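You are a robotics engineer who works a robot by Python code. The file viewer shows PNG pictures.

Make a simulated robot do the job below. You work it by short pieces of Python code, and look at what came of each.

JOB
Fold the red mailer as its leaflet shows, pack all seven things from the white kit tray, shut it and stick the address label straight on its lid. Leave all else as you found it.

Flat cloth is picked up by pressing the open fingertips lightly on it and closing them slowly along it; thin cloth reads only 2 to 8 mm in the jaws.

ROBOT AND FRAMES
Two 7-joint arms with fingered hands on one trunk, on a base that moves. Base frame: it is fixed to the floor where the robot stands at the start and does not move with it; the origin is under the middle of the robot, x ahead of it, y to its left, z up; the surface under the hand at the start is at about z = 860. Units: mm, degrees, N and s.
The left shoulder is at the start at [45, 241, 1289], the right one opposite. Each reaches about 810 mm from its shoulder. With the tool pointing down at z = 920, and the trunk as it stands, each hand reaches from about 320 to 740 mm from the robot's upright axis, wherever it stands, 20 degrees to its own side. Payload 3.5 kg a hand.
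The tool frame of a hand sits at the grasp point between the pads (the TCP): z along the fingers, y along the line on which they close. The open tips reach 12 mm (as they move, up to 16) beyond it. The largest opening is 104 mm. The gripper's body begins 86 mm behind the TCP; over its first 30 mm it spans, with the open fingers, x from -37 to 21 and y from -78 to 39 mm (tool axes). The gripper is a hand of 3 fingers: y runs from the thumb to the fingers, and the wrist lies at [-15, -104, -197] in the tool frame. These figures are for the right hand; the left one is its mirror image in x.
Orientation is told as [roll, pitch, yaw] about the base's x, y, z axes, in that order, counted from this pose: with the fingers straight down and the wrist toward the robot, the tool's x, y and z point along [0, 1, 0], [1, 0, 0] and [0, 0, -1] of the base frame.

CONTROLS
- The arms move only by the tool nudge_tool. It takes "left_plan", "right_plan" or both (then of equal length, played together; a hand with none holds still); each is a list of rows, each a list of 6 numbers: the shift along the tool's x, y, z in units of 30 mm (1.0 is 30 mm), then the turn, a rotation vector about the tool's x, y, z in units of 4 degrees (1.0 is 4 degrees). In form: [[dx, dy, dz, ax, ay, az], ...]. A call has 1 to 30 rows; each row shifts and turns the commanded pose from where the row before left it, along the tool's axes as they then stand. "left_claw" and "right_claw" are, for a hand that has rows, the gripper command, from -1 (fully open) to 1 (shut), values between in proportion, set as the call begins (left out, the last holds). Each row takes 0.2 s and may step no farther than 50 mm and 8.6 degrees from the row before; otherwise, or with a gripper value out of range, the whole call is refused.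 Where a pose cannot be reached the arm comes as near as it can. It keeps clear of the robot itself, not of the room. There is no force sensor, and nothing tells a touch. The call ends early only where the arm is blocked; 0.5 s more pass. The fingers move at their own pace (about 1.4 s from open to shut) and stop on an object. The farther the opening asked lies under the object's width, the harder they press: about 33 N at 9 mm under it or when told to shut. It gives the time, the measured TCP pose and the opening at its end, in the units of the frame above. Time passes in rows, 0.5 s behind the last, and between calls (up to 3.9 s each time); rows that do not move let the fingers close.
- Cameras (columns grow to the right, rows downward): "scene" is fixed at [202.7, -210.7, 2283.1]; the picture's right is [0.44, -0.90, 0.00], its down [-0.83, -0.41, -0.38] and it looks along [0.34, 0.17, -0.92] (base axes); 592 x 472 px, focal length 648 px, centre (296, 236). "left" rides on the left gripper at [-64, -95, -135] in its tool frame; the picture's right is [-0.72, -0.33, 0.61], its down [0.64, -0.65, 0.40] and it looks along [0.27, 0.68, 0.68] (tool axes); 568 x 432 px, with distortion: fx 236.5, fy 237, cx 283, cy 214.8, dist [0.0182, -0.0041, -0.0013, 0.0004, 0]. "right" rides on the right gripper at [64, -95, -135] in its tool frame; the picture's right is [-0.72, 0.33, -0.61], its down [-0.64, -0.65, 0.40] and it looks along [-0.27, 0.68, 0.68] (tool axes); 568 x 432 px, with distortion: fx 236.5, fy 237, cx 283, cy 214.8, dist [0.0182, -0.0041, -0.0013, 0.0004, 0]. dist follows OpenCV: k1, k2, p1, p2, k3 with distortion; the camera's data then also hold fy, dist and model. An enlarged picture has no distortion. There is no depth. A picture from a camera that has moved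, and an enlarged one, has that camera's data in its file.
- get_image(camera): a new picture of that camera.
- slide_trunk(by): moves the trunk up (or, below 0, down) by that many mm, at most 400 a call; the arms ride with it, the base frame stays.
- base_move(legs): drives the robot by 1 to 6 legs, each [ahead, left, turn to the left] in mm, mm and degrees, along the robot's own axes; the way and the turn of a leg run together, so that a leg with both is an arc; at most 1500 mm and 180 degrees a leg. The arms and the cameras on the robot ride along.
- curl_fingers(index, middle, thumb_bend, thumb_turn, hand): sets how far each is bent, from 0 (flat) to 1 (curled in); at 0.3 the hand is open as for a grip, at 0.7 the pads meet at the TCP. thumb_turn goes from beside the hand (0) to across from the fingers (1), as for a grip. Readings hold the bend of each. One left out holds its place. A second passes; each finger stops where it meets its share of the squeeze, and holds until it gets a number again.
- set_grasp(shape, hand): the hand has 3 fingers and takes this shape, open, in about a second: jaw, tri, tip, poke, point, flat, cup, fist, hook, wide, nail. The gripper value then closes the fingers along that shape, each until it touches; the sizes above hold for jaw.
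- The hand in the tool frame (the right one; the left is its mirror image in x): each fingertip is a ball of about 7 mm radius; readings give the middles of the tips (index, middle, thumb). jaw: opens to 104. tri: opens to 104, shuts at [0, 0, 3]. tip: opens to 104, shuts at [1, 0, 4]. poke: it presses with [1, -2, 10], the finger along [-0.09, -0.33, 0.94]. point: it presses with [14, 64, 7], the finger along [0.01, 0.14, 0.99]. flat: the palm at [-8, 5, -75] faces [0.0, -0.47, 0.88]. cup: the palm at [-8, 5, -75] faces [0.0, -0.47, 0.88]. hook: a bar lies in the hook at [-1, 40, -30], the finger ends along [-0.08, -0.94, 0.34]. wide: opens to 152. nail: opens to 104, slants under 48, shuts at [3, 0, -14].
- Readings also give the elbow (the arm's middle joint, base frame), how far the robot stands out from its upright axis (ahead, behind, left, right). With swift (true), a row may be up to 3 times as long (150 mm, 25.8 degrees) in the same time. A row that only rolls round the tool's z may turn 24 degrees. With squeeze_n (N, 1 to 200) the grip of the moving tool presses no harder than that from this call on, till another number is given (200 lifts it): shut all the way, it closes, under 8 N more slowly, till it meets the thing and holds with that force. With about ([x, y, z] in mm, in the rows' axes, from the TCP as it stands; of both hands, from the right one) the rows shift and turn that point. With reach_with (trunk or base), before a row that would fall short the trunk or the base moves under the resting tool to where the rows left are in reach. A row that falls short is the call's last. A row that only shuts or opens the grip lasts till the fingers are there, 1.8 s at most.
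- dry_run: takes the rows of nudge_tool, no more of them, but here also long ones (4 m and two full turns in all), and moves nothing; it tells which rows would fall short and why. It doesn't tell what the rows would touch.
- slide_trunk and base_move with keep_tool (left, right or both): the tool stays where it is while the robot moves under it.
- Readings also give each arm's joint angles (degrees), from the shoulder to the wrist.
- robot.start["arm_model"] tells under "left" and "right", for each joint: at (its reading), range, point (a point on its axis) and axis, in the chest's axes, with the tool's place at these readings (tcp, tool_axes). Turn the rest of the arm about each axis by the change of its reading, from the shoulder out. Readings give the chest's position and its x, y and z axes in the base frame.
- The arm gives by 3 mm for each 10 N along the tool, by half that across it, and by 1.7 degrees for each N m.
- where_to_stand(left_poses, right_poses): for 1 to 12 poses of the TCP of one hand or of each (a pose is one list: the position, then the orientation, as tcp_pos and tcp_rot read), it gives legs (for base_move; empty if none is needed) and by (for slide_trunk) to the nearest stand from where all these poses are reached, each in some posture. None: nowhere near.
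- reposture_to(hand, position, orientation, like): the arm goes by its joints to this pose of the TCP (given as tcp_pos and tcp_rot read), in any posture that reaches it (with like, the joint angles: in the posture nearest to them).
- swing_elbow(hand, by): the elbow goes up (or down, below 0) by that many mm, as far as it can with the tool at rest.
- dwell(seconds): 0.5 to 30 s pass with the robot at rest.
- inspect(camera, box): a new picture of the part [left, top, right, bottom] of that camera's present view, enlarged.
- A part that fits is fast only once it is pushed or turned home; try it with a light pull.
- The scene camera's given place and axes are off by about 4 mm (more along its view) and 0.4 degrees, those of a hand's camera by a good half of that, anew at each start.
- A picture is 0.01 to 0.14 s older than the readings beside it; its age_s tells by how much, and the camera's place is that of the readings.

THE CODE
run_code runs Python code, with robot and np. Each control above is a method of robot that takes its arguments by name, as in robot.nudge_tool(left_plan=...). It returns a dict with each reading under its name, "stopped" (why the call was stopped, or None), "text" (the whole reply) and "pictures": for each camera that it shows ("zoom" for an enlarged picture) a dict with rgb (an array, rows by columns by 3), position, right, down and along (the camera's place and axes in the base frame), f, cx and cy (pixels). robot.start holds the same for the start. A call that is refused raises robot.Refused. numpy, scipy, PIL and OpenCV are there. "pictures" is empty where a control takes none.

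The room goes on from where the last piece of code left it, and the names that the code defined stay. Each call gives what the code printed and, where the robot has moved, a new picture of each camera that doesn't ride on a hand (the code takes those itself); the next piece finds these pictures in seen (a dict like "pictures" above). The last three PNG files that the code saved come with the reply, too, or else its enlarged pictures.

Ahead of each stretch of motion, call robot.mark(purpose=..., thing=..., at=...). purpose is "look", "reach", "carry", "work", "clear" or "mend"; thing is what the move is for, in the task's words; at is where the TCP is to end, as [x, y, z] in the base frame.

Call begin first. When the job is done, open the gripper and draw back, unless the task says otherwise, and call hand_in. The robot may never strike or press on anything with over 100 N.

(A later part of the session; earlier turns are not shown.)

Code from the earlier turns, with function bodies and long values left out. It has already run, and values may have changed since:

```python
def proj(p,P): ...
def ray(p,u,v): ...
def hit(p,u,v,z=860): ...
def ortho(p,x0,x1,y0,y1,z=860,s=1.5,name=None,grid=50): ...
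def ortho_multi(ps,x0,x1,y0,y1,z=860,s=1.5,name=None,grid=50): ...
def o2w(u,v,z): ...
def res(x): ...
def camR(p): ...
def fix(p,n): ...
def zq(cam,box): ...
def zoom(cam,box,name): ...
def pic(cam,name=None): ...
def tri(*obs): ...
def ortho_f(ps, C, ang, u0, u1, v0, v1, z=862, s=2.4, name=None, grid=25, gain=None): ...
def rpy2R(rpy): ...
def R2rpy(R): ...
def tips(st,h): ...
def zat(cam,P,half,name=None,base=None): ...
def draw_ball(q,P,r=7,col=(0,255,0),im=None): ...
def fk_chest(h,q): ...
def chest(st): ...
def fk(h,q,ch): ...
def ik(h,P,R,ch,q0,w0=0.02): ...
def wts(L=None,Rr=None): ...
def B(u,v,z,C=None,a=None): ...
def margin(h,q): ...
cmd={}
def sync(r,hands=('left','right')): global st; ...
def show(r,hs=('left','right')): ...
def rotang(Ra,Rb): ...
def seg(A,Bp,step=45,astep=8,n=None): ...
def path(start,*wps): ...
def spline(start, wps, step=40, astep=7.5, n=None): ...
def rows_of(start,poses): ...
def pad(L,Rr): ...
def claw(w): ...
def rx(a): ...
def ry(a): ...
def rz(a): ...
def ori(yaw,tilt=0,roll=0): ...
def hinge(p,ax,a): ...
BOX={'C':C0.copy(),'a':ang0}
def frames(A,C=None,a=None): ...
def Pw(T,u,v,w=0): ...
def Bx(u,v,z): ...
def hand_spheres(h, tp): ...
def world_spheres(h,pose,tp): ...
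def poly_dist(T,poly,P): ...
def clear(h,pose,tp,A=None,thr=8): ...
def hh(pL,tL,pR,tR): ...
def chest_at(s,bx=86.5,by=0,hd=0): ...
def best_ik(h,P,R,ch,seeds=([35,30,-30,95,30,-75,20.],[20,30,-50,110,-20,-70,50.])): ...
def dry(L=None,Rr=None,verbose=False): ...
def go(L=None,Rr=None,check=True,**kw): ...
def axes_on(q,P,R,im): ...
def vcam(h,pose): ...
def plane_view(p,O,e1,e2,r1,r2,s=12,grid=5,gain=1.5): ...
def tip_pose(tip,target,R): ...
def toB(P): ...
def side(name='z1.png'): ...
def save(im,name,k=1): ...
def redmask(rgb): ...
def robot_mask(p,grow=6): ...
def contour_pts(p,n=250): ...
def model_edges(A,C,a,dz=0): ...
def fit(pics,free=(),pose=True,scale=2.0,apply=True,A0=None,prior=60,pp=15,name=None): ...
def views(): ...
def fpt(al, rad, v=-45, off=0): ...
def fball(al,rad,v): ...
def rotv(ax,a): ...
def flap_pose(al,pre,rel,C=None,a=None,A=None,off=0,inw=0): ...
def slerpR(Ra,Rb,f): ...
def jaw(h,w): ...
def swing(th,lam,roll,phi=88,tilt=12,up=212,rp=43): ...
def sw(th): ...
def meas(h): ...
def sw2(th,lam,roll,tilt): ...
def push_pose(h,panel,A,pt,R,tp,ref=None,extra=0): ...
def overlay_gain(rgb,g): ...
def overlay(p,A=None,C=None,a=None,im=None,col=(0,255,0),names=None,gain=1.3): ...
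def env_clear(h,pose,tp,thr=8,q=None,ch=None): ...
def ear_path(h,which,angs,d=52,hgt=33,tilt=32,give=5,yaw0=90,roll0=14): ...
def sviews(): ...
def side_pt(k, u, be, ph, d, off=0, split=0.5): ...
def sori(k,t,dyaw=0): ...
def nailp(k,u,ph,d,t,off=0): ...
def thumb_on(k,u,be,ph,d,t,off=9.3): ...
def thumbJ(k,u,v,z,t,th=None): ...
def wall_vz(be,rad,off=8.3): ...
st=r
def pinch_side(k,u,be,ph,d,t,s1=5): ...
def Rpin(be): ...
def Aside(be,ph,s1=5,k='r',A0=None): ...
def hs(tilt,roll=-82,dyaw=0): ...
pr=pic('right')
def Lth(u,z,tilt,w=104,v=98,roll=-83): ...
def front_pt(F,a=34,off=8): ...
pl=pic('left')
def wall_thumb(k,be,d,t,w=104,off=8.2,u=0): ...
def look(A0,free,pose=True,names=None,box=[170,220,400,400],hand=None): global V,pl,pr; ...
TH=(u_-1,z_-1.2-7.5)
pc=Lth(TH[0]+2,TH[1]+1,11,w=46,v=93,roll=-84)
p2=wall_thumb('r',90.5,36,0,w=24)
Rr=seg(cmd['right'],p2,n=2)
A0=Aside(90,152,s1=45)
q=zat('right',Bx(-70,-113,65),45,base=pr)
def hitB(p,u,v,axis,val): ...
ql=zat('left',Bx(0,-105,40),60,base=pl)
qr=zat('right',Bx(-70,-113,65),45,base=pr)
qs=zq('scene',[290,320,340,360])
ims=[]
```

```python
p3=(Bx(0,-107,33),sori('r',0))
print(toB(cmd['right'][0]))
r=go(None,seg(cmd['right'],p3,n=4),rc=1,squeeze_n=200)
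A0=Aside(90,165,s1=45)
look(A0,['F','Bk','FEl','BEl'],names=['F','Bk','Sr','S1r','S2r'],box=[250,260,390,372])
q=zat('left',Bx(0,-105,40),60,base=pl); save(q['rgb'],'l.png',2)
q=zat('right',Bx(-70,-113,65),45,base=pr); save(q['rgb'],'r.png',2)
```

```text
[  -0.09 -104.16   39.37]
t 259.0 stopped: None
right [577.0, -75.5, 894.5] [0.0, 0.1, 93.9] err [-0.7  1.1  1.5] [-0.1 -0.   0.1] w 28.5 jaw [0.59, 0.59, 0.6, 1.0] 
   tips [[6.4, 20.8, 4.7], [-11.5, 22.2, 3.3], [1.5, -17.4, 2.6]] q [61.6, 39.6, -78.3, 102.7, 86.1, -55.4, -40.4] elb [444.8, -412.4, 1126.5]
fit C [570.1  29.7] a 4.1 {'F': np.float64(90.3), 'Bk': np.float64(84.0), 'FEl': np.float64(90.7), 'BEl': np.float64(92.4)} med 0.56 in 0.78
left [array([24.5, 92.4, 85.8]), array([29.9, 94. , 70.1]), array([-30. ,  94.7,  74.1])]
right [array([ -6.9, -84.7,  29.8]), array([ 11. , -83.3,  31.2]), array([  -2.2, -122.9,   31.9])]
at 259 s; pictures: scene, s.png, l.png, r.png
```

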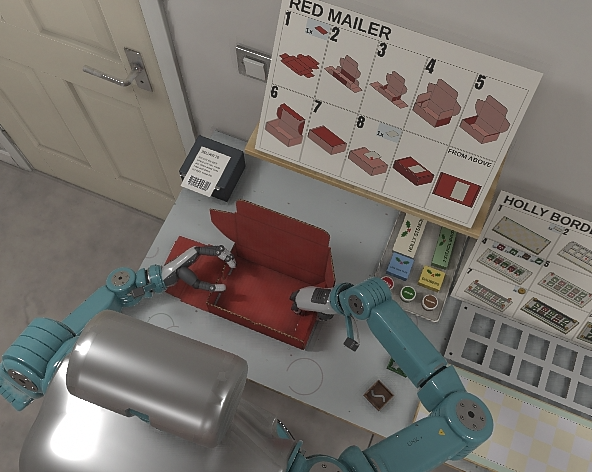

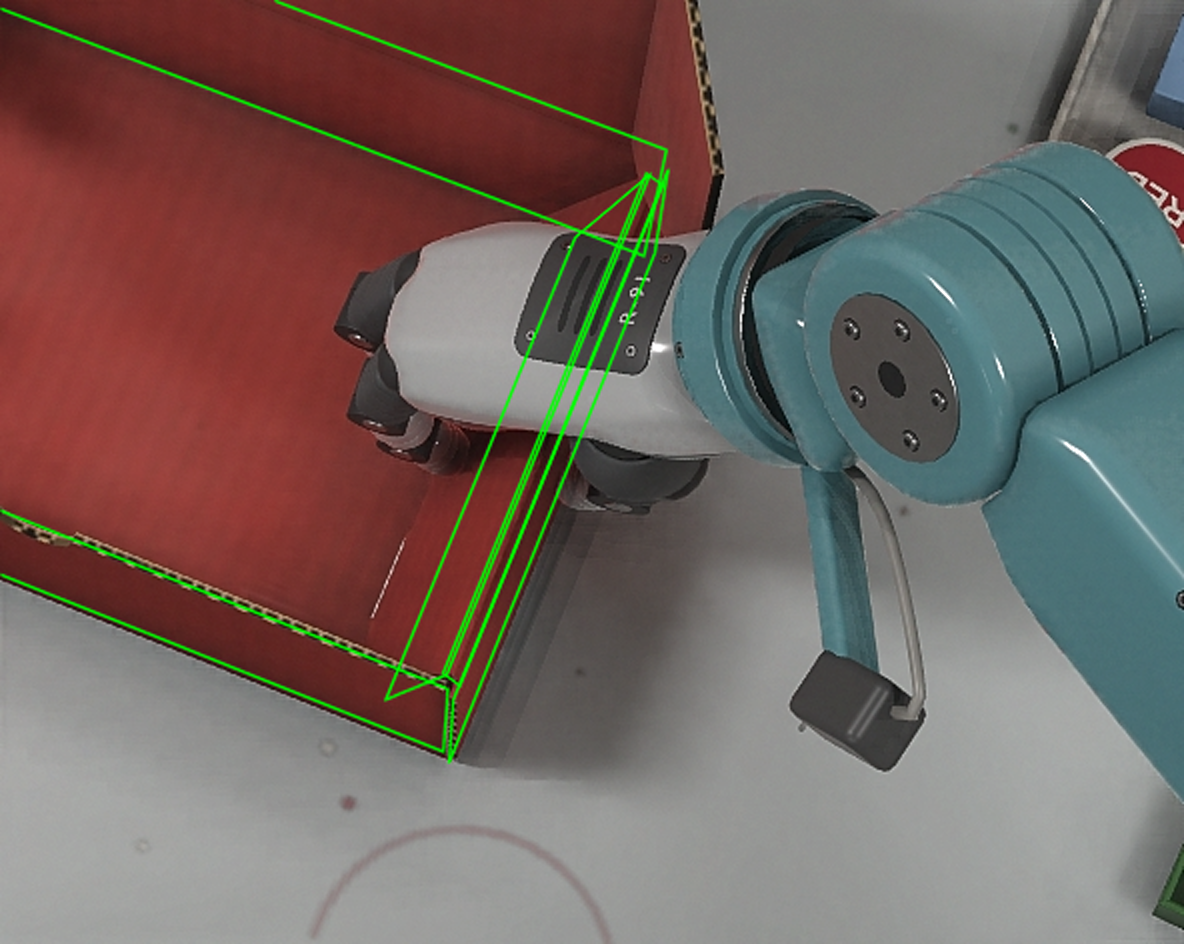

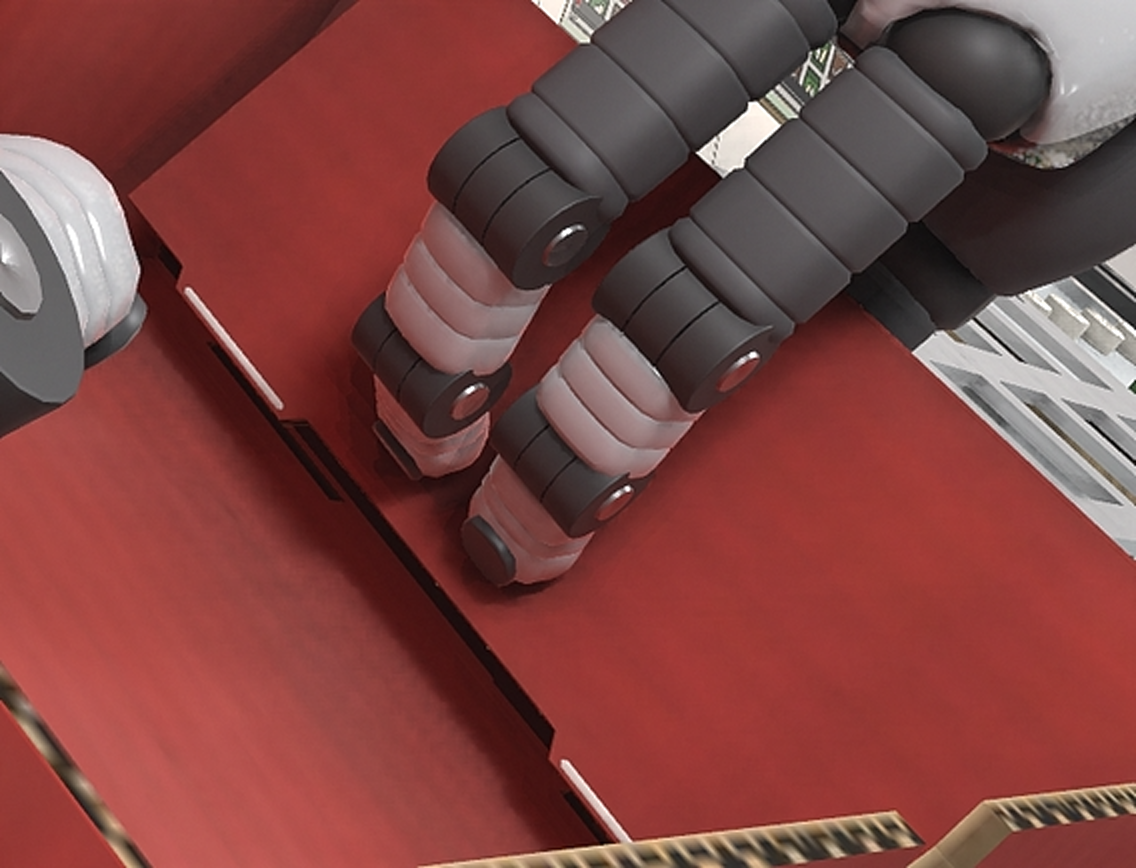

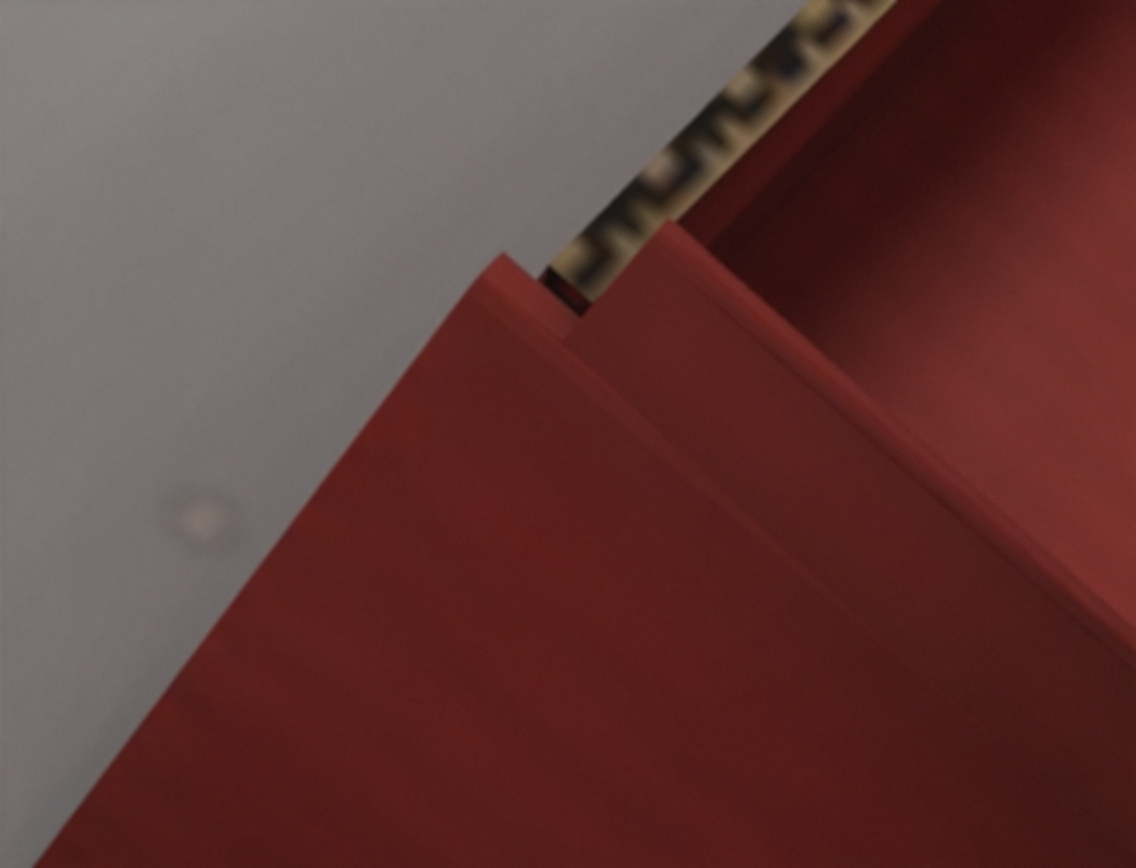

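```python
r=robot.get_image(camera='right'); print([k for k in r.keys()]); print(r['text'][:1500])
qs=zq('scene',[300,330,330,354]); save(qs['rgb'],'s.png',2)
q=zat('left',Bx(60,-112,65),30); save(q['rgb'],'l.png',2)
q=zat('right',Bx(55,-115,72),45); save(q['rgb'],'r.png',2)
```

```text
['stopped', 'text', 'taken', 'pictures']
taken
at 259 s; pictures: s.png, l.png, r.png
```

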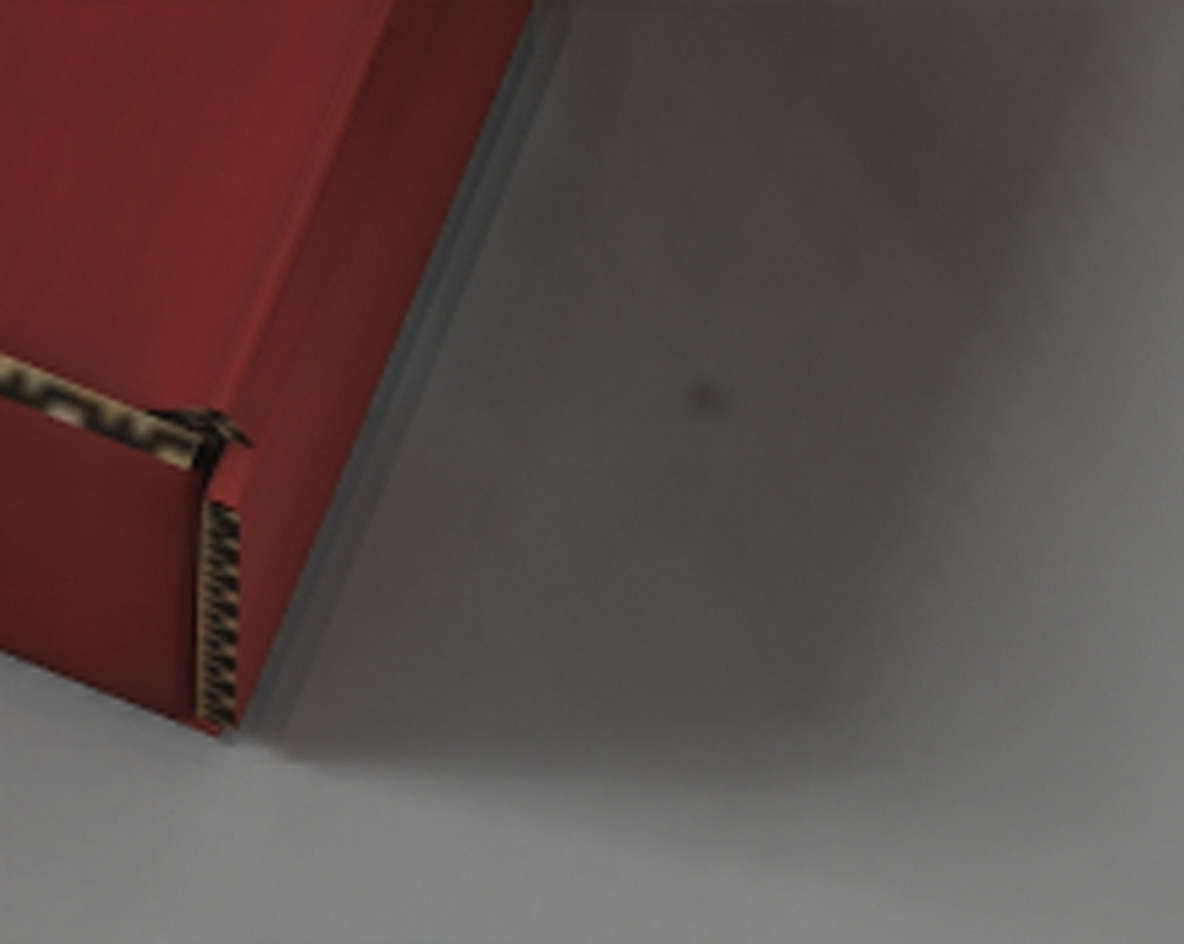

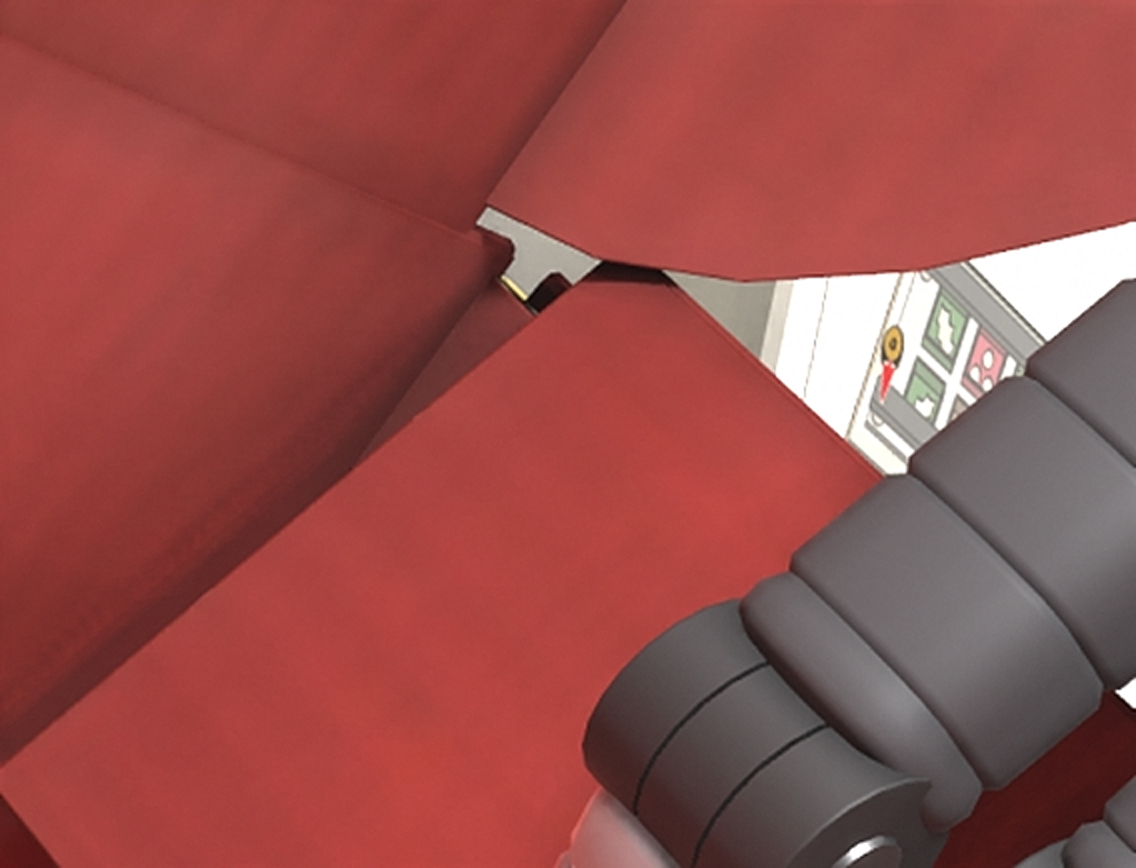

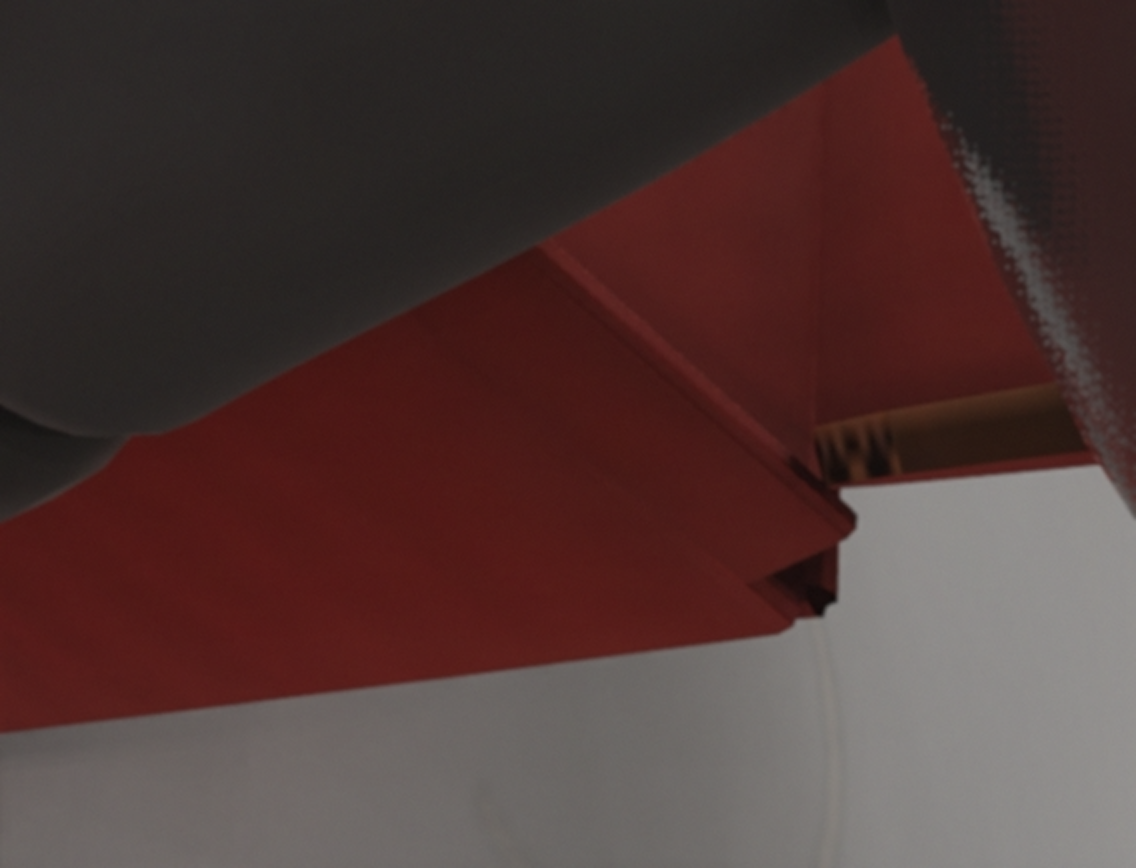

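```python
for i in range(2):
    r=robot.dwell(seconds=1.5); st=r; show(r,['right'])
```

```text
t 260.9 stopped: None
right [577.4, -77.8, 894.4] [0.0, 0.3, 93.9] err [-0.3 -1.2  1.4] [-0.3 -0.   0.1] w 21.4 jaw [0.62, 0.62, 0.62, 1.0] 
   tips [[6.1, 17.4, 3.5], [-10.9, 18.4, 4.2], [0.0, -14.3, 0.3]] q [61.6, 39.7, -78.3, 102.7, 86.0, -55.5, -40.4] elb [444.1, -412.6, 1126.2]
t 262.9 stopped: None
right [578.3, -77.3, 892.2] [0.0, 0.2, 93.6] err [ 0.6 -0.7 -0.8] [-0.2 -0.  -0.2] w 17.7 jaw [0.66, 0.66, 0.63, 1.0] 
   tips [[10.6, 13.4, 3.0], [-9.7, 13.7, 2.1], [2.1, -10.4, -0.2]] q [61.5, 39.8, -78.4, 102.7, 85.7, -55.2, -40.1] elb [444.1, -410.4, 1124.5]
at 263 s; pictures: scene
```

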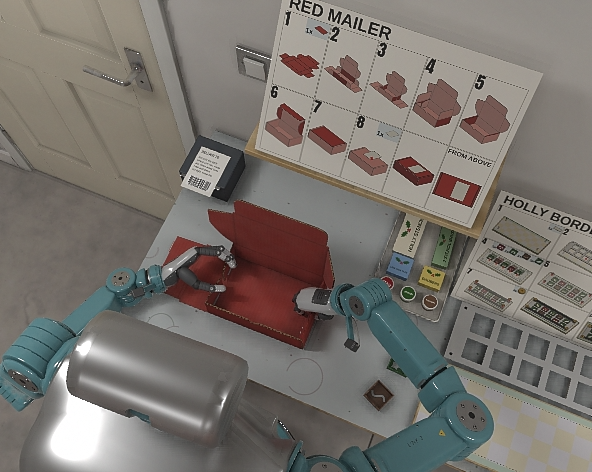

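```python
def look3():
    global pl,pr
    pl=pic('left'); pr=pic('right')
    q=zat('left',Bx(0,-105,40),60,base=pl); save(q['rgb'],'l.png',2)
    q=zat('right',Bx(-70,-113,65),45,base=pr); save(q['rgb'],'r.png',2)
    qs=zq('scene',[280,315,330,355]); save(qs['rgb'],'s.png',2)
look3()
print([toB(t).round(1) for t in tips(st,'right')])
```

```text
[array([ -9.9, -93.9,  29.2]), array([ 10.4, -93.8,  30.1]), array([  -1.6, -117.7,   32.4])]
at 263 s; pictures: l.png, r.png, s.png
```

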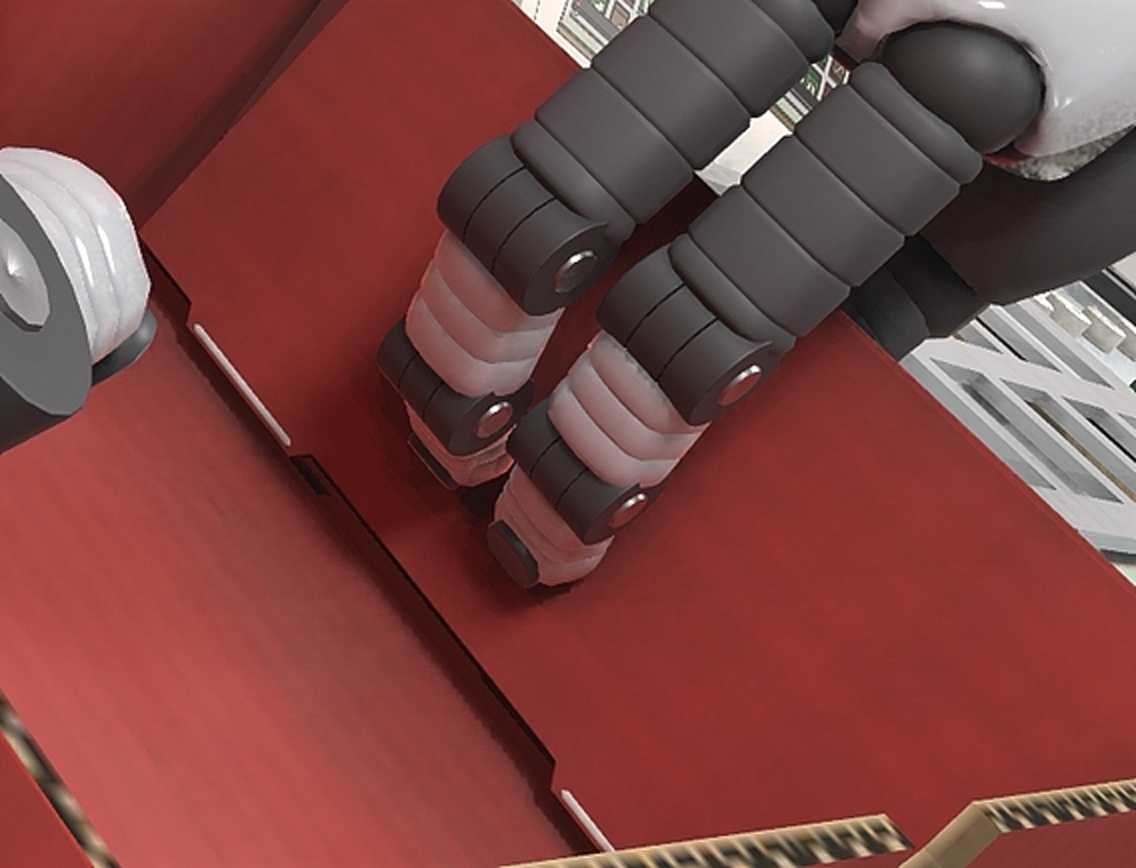

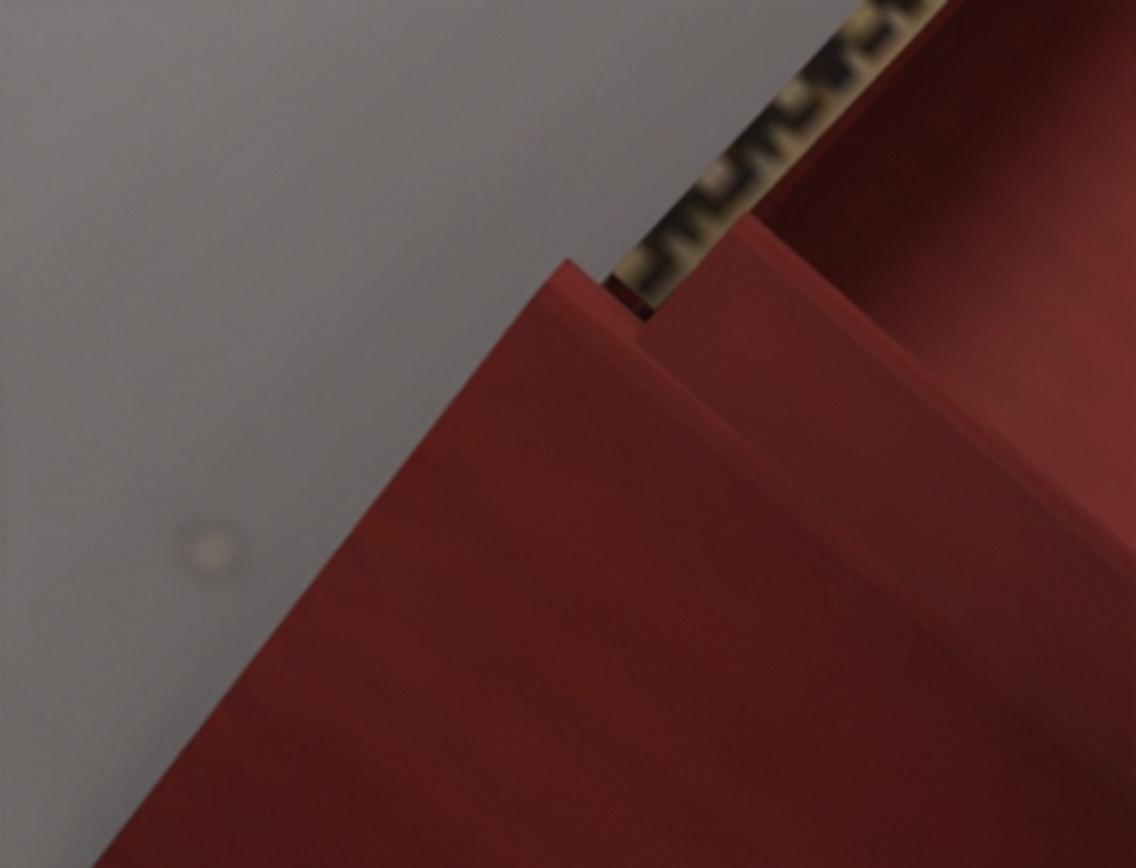

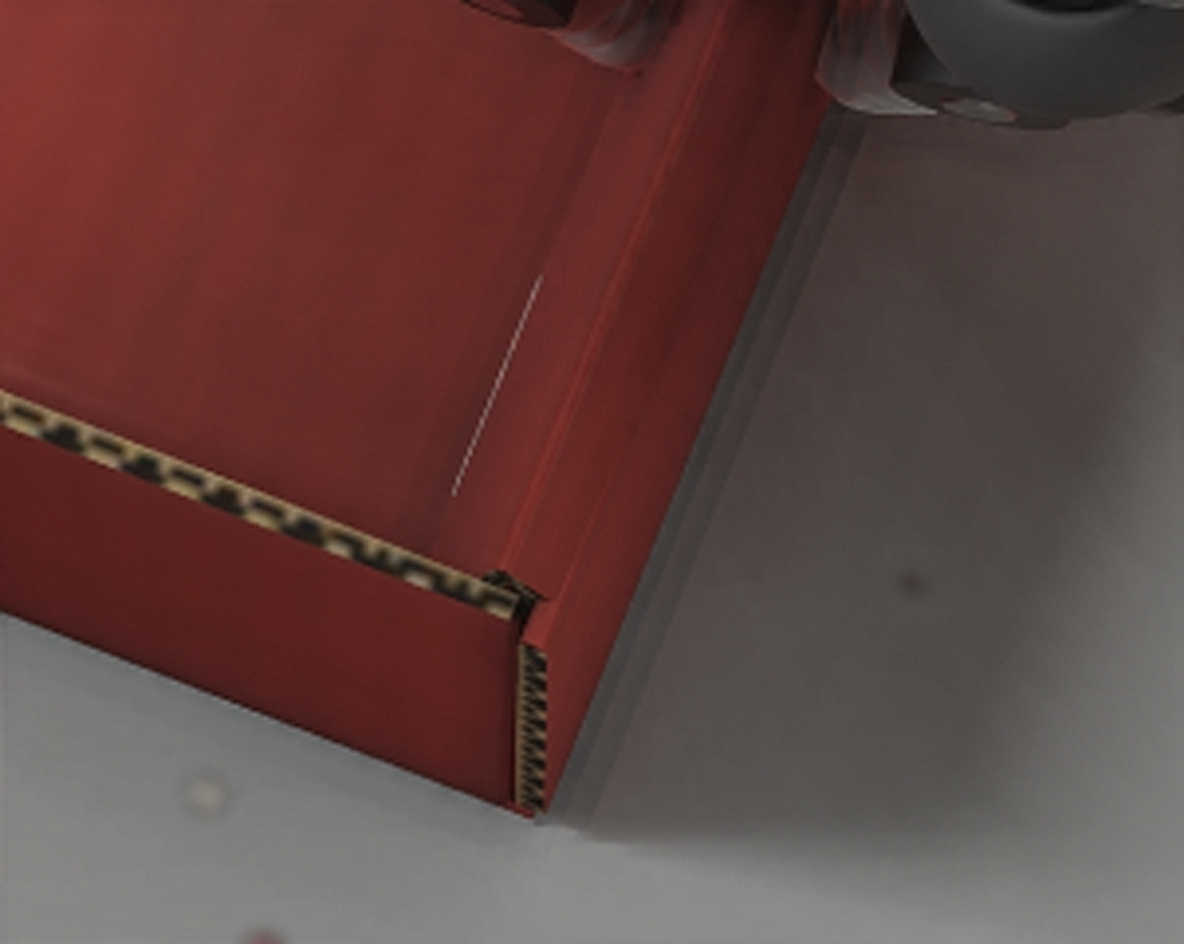

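```python
p4=(cmd['right'][0]+rz(BOX['a'])@np.array([0,-3,-2.]),cmd['right'][1])
r=go(None,seg(cmd['right'],p4,n=3)+[p4]*7)
look3()
print([toB(t).round(1) for t in tips(st,'right')]); show(st,['left'])
```

```text
t 265.3 stopped: None
right [577.2, -79.3, 892.6] [0.1, -0.1, 94.3] err [-0.7  0.3  1.6] [0.1 0.1 0.5] w 17.1 jaw [0.68, 0.67, 0.64, 1.0] 
   tips [[4.6, 12.0, 1.4], [-9.9, 13.2, 1.6], [1.2, -8.7, -0.1]] q [61.2, 40.1, -78.2, 102.7, 86.5, -55.4, -41.2] elb [446.6, -412.6, 1126.1]
[array([ -5.3, -97.3,  31.2]), array([  9.2, -96. ,  31. ]), array([  -1.9, -118. ,   32.7])]
t 265.3 stopped: None
left [558.5, 126.3, 934.9] [-84.2, -10.9, 3.5] err [0.7 0.  4.3] [-0.2  0.1  0.1] w 42.3 jaw [0.53, 0.51, 0.56, 0.98] 
   tips [[-6.3, 29.6, 4.1], [10.3, 31.9, 4.2], [-5.2, -27.8, 3.0]] q [-12.0, 26.3, -9.1, 102.6, 127.9, -37.3, -30.3] elb [179.6, 369.9, 990.2]
at 265 s; pictures: scene, l.png, r.png, s.png
```

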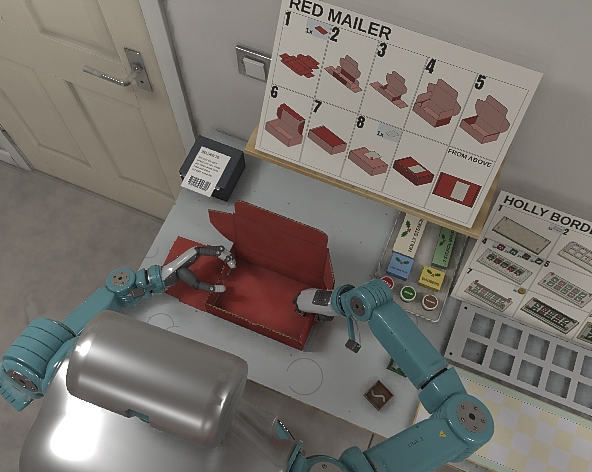

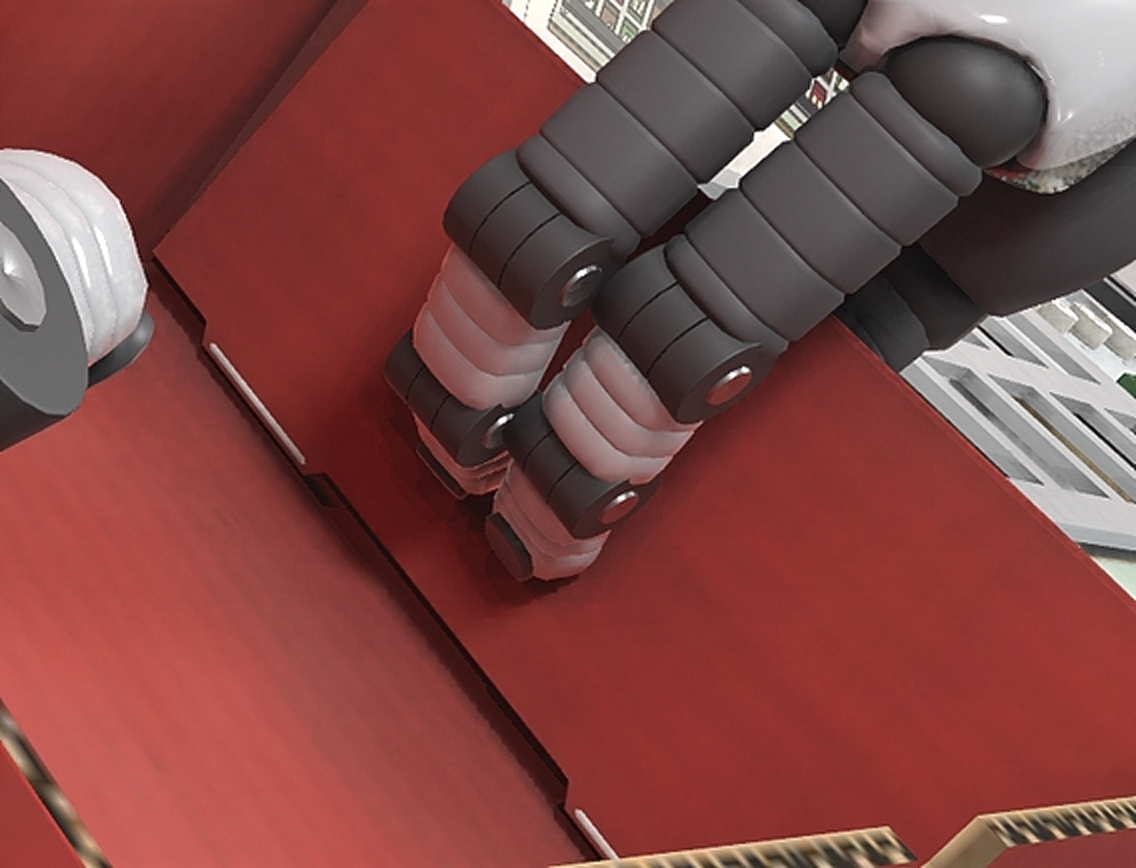

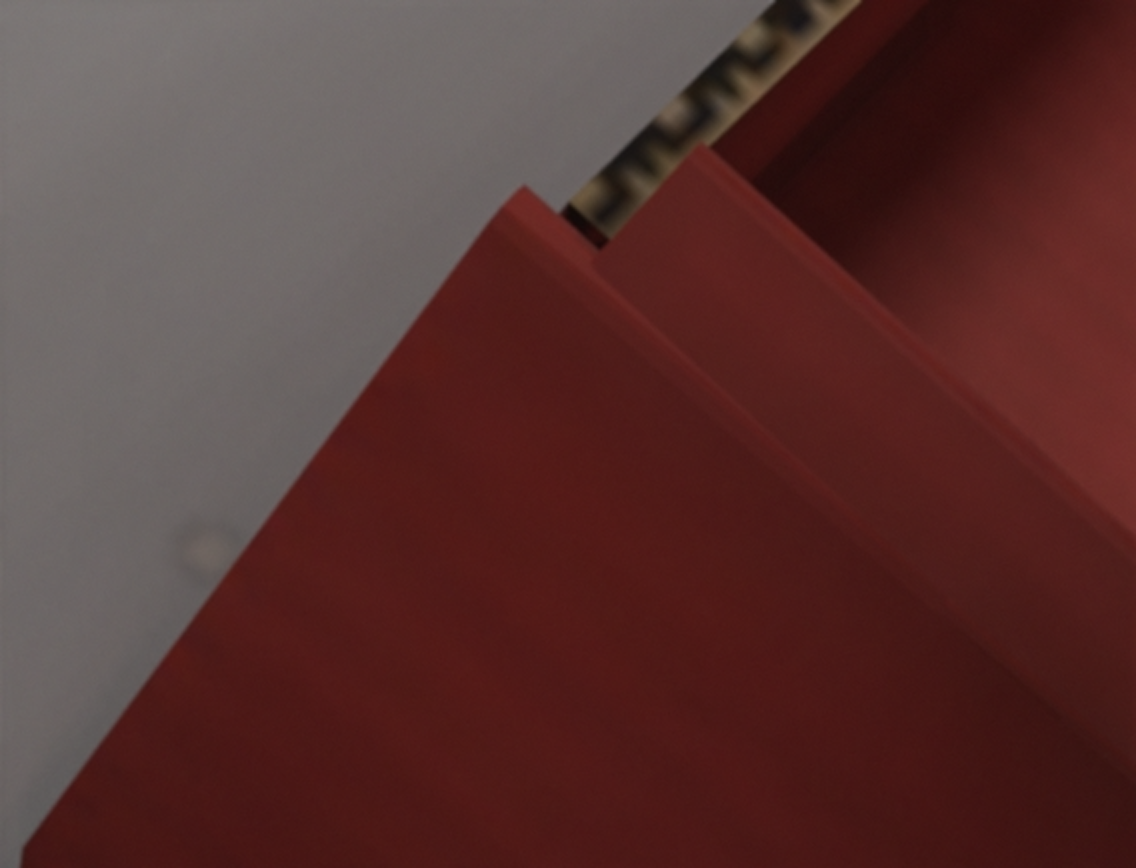

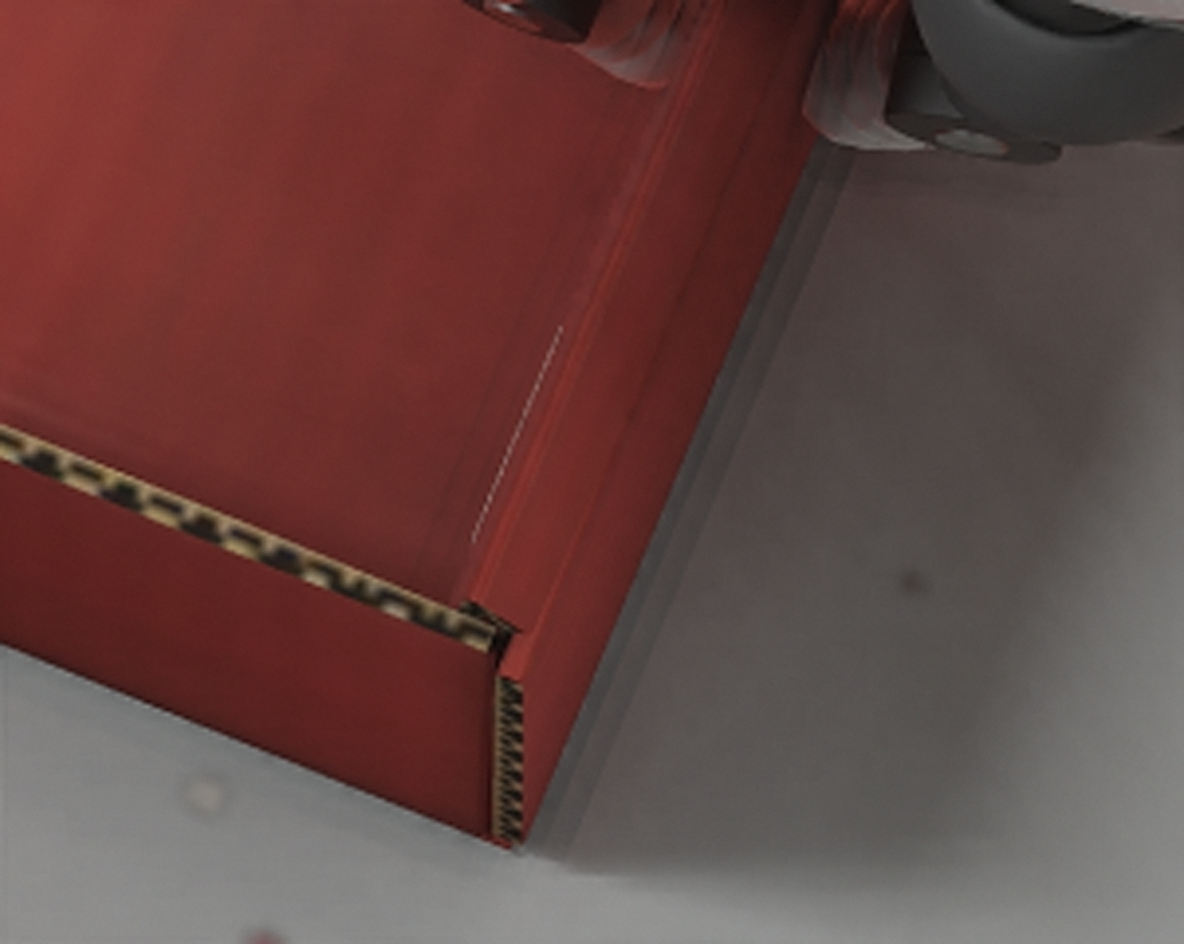

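```python
p5=(cmd['right'][0]+np.array([0,0,-9.]),cmd['right'][1])
robot.mark(purpose='work',thing='tabs of the right inner panel',at=[float(x) for x in p5[0].round()])
r=go(None,seg(cmd['right'],p5,n=5)+[p5]*2)
look3()
print([toB(t).round(1) for t in tips(st,'right')])
```

```text
t 266.8 stopped: None
right [575.3, -81.1, 890.0] [0.1, -0.1, 94.0] err [-2.6 -1.5  8. ] [0.1 0.1 0.2] w 18.0 jaw [0.7, 0.69, 0.63, 1.0] 
   tips [[6.3, 10.7, 2.5], [-10.5, 12.6, 0.5], [1.4, -8.3, -0.9]] q [60.9, 40.1, -78.1, 102.2, 86.3, -55.1, -41.7] elb [442.3, -413.6, 1123.7]
[array([  -9. , -100.2,   27.5]), array([  7.8, -98.4,  29.5]), array([  -4.1, -119.2,   30.9])]
at 267 s; pictures: scene, l.png, r.png, s.png
```

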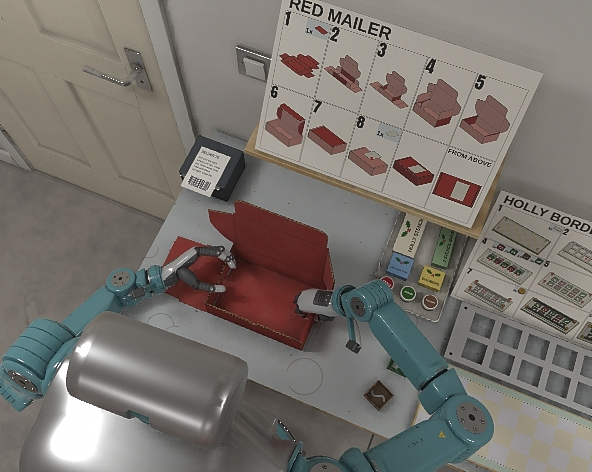

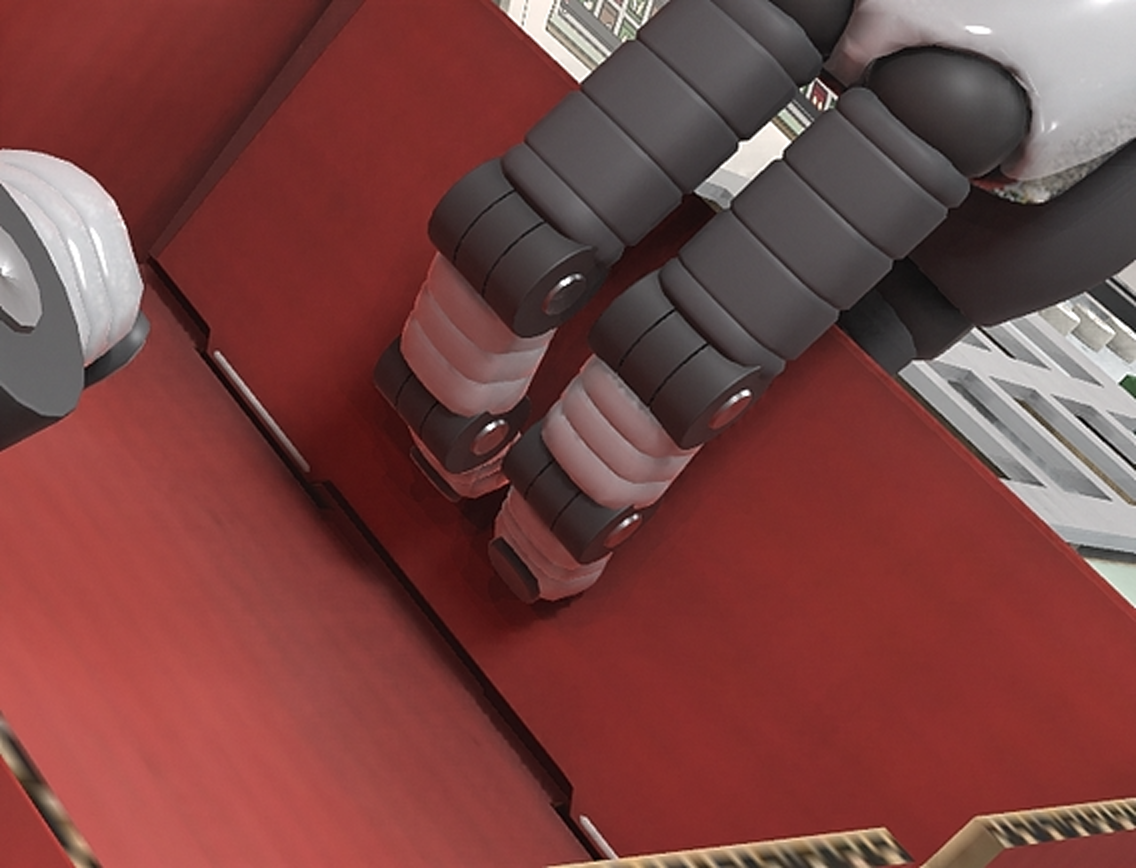

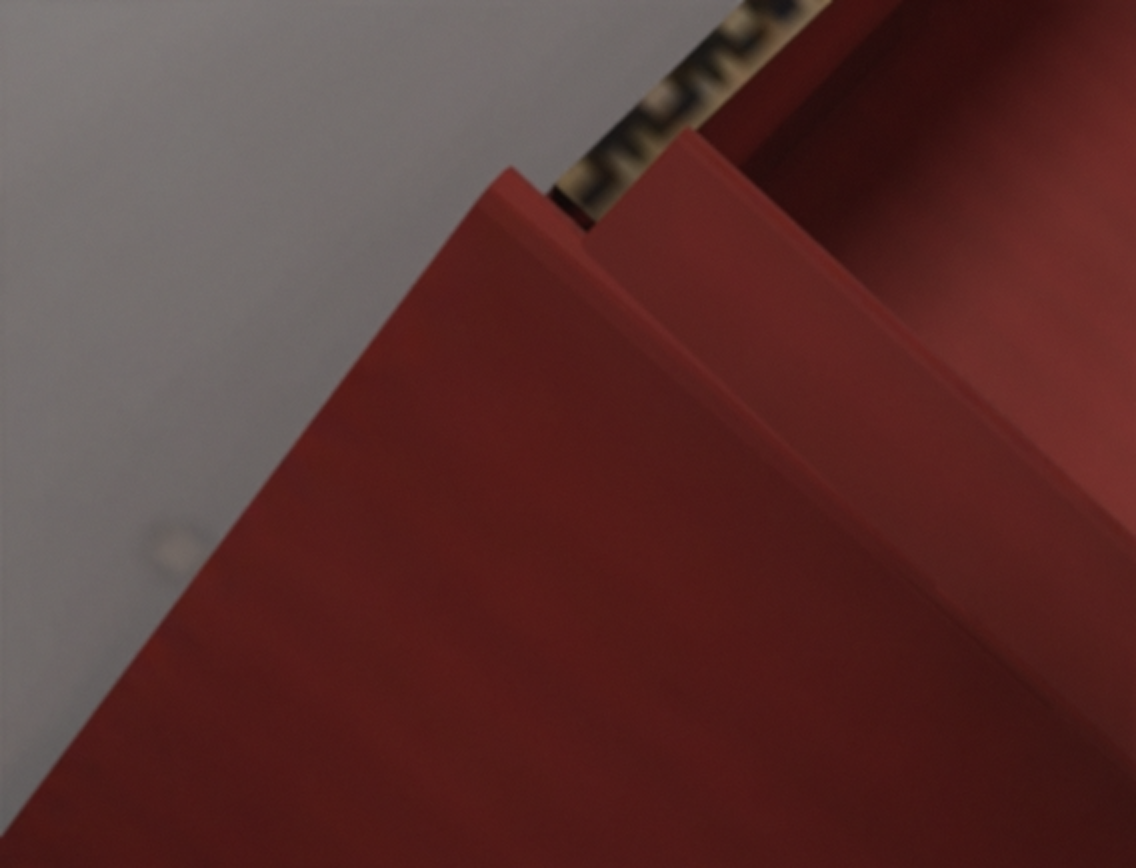

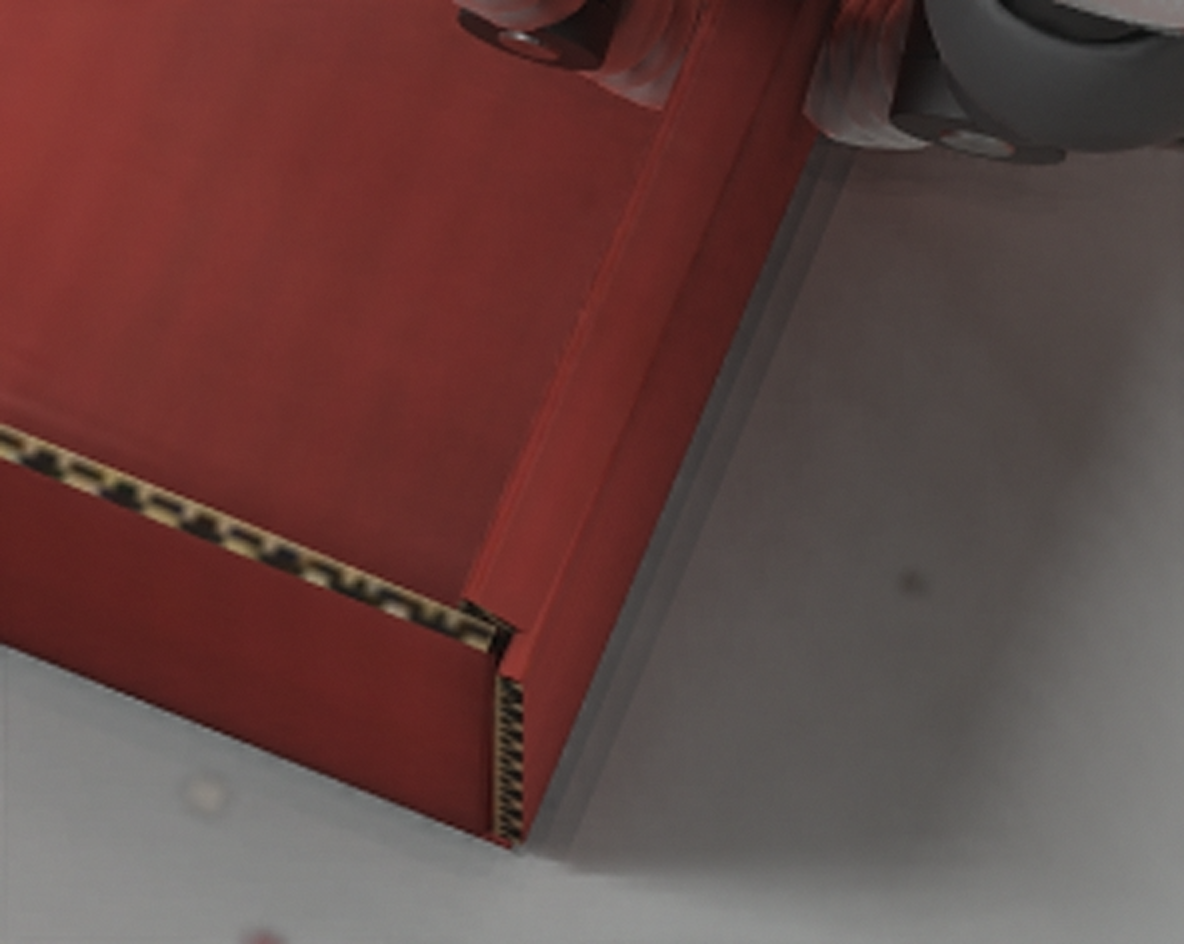

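```python
q=zat('left',Bx(35,-109,5),16,base=pl); save(q['rgb'],'l.png',2); ql=q
q=zat('left',Bx(-20,-109,5),16,base=pl); save(q['rgb'],'l2.png',2)
q=zat('left',Bx(65,-112,68),16,base=pl); save(q['rgb'],'l3.png',2)
```

```text
at 267 s; pictures: l.png, l2.png, l3.png
```

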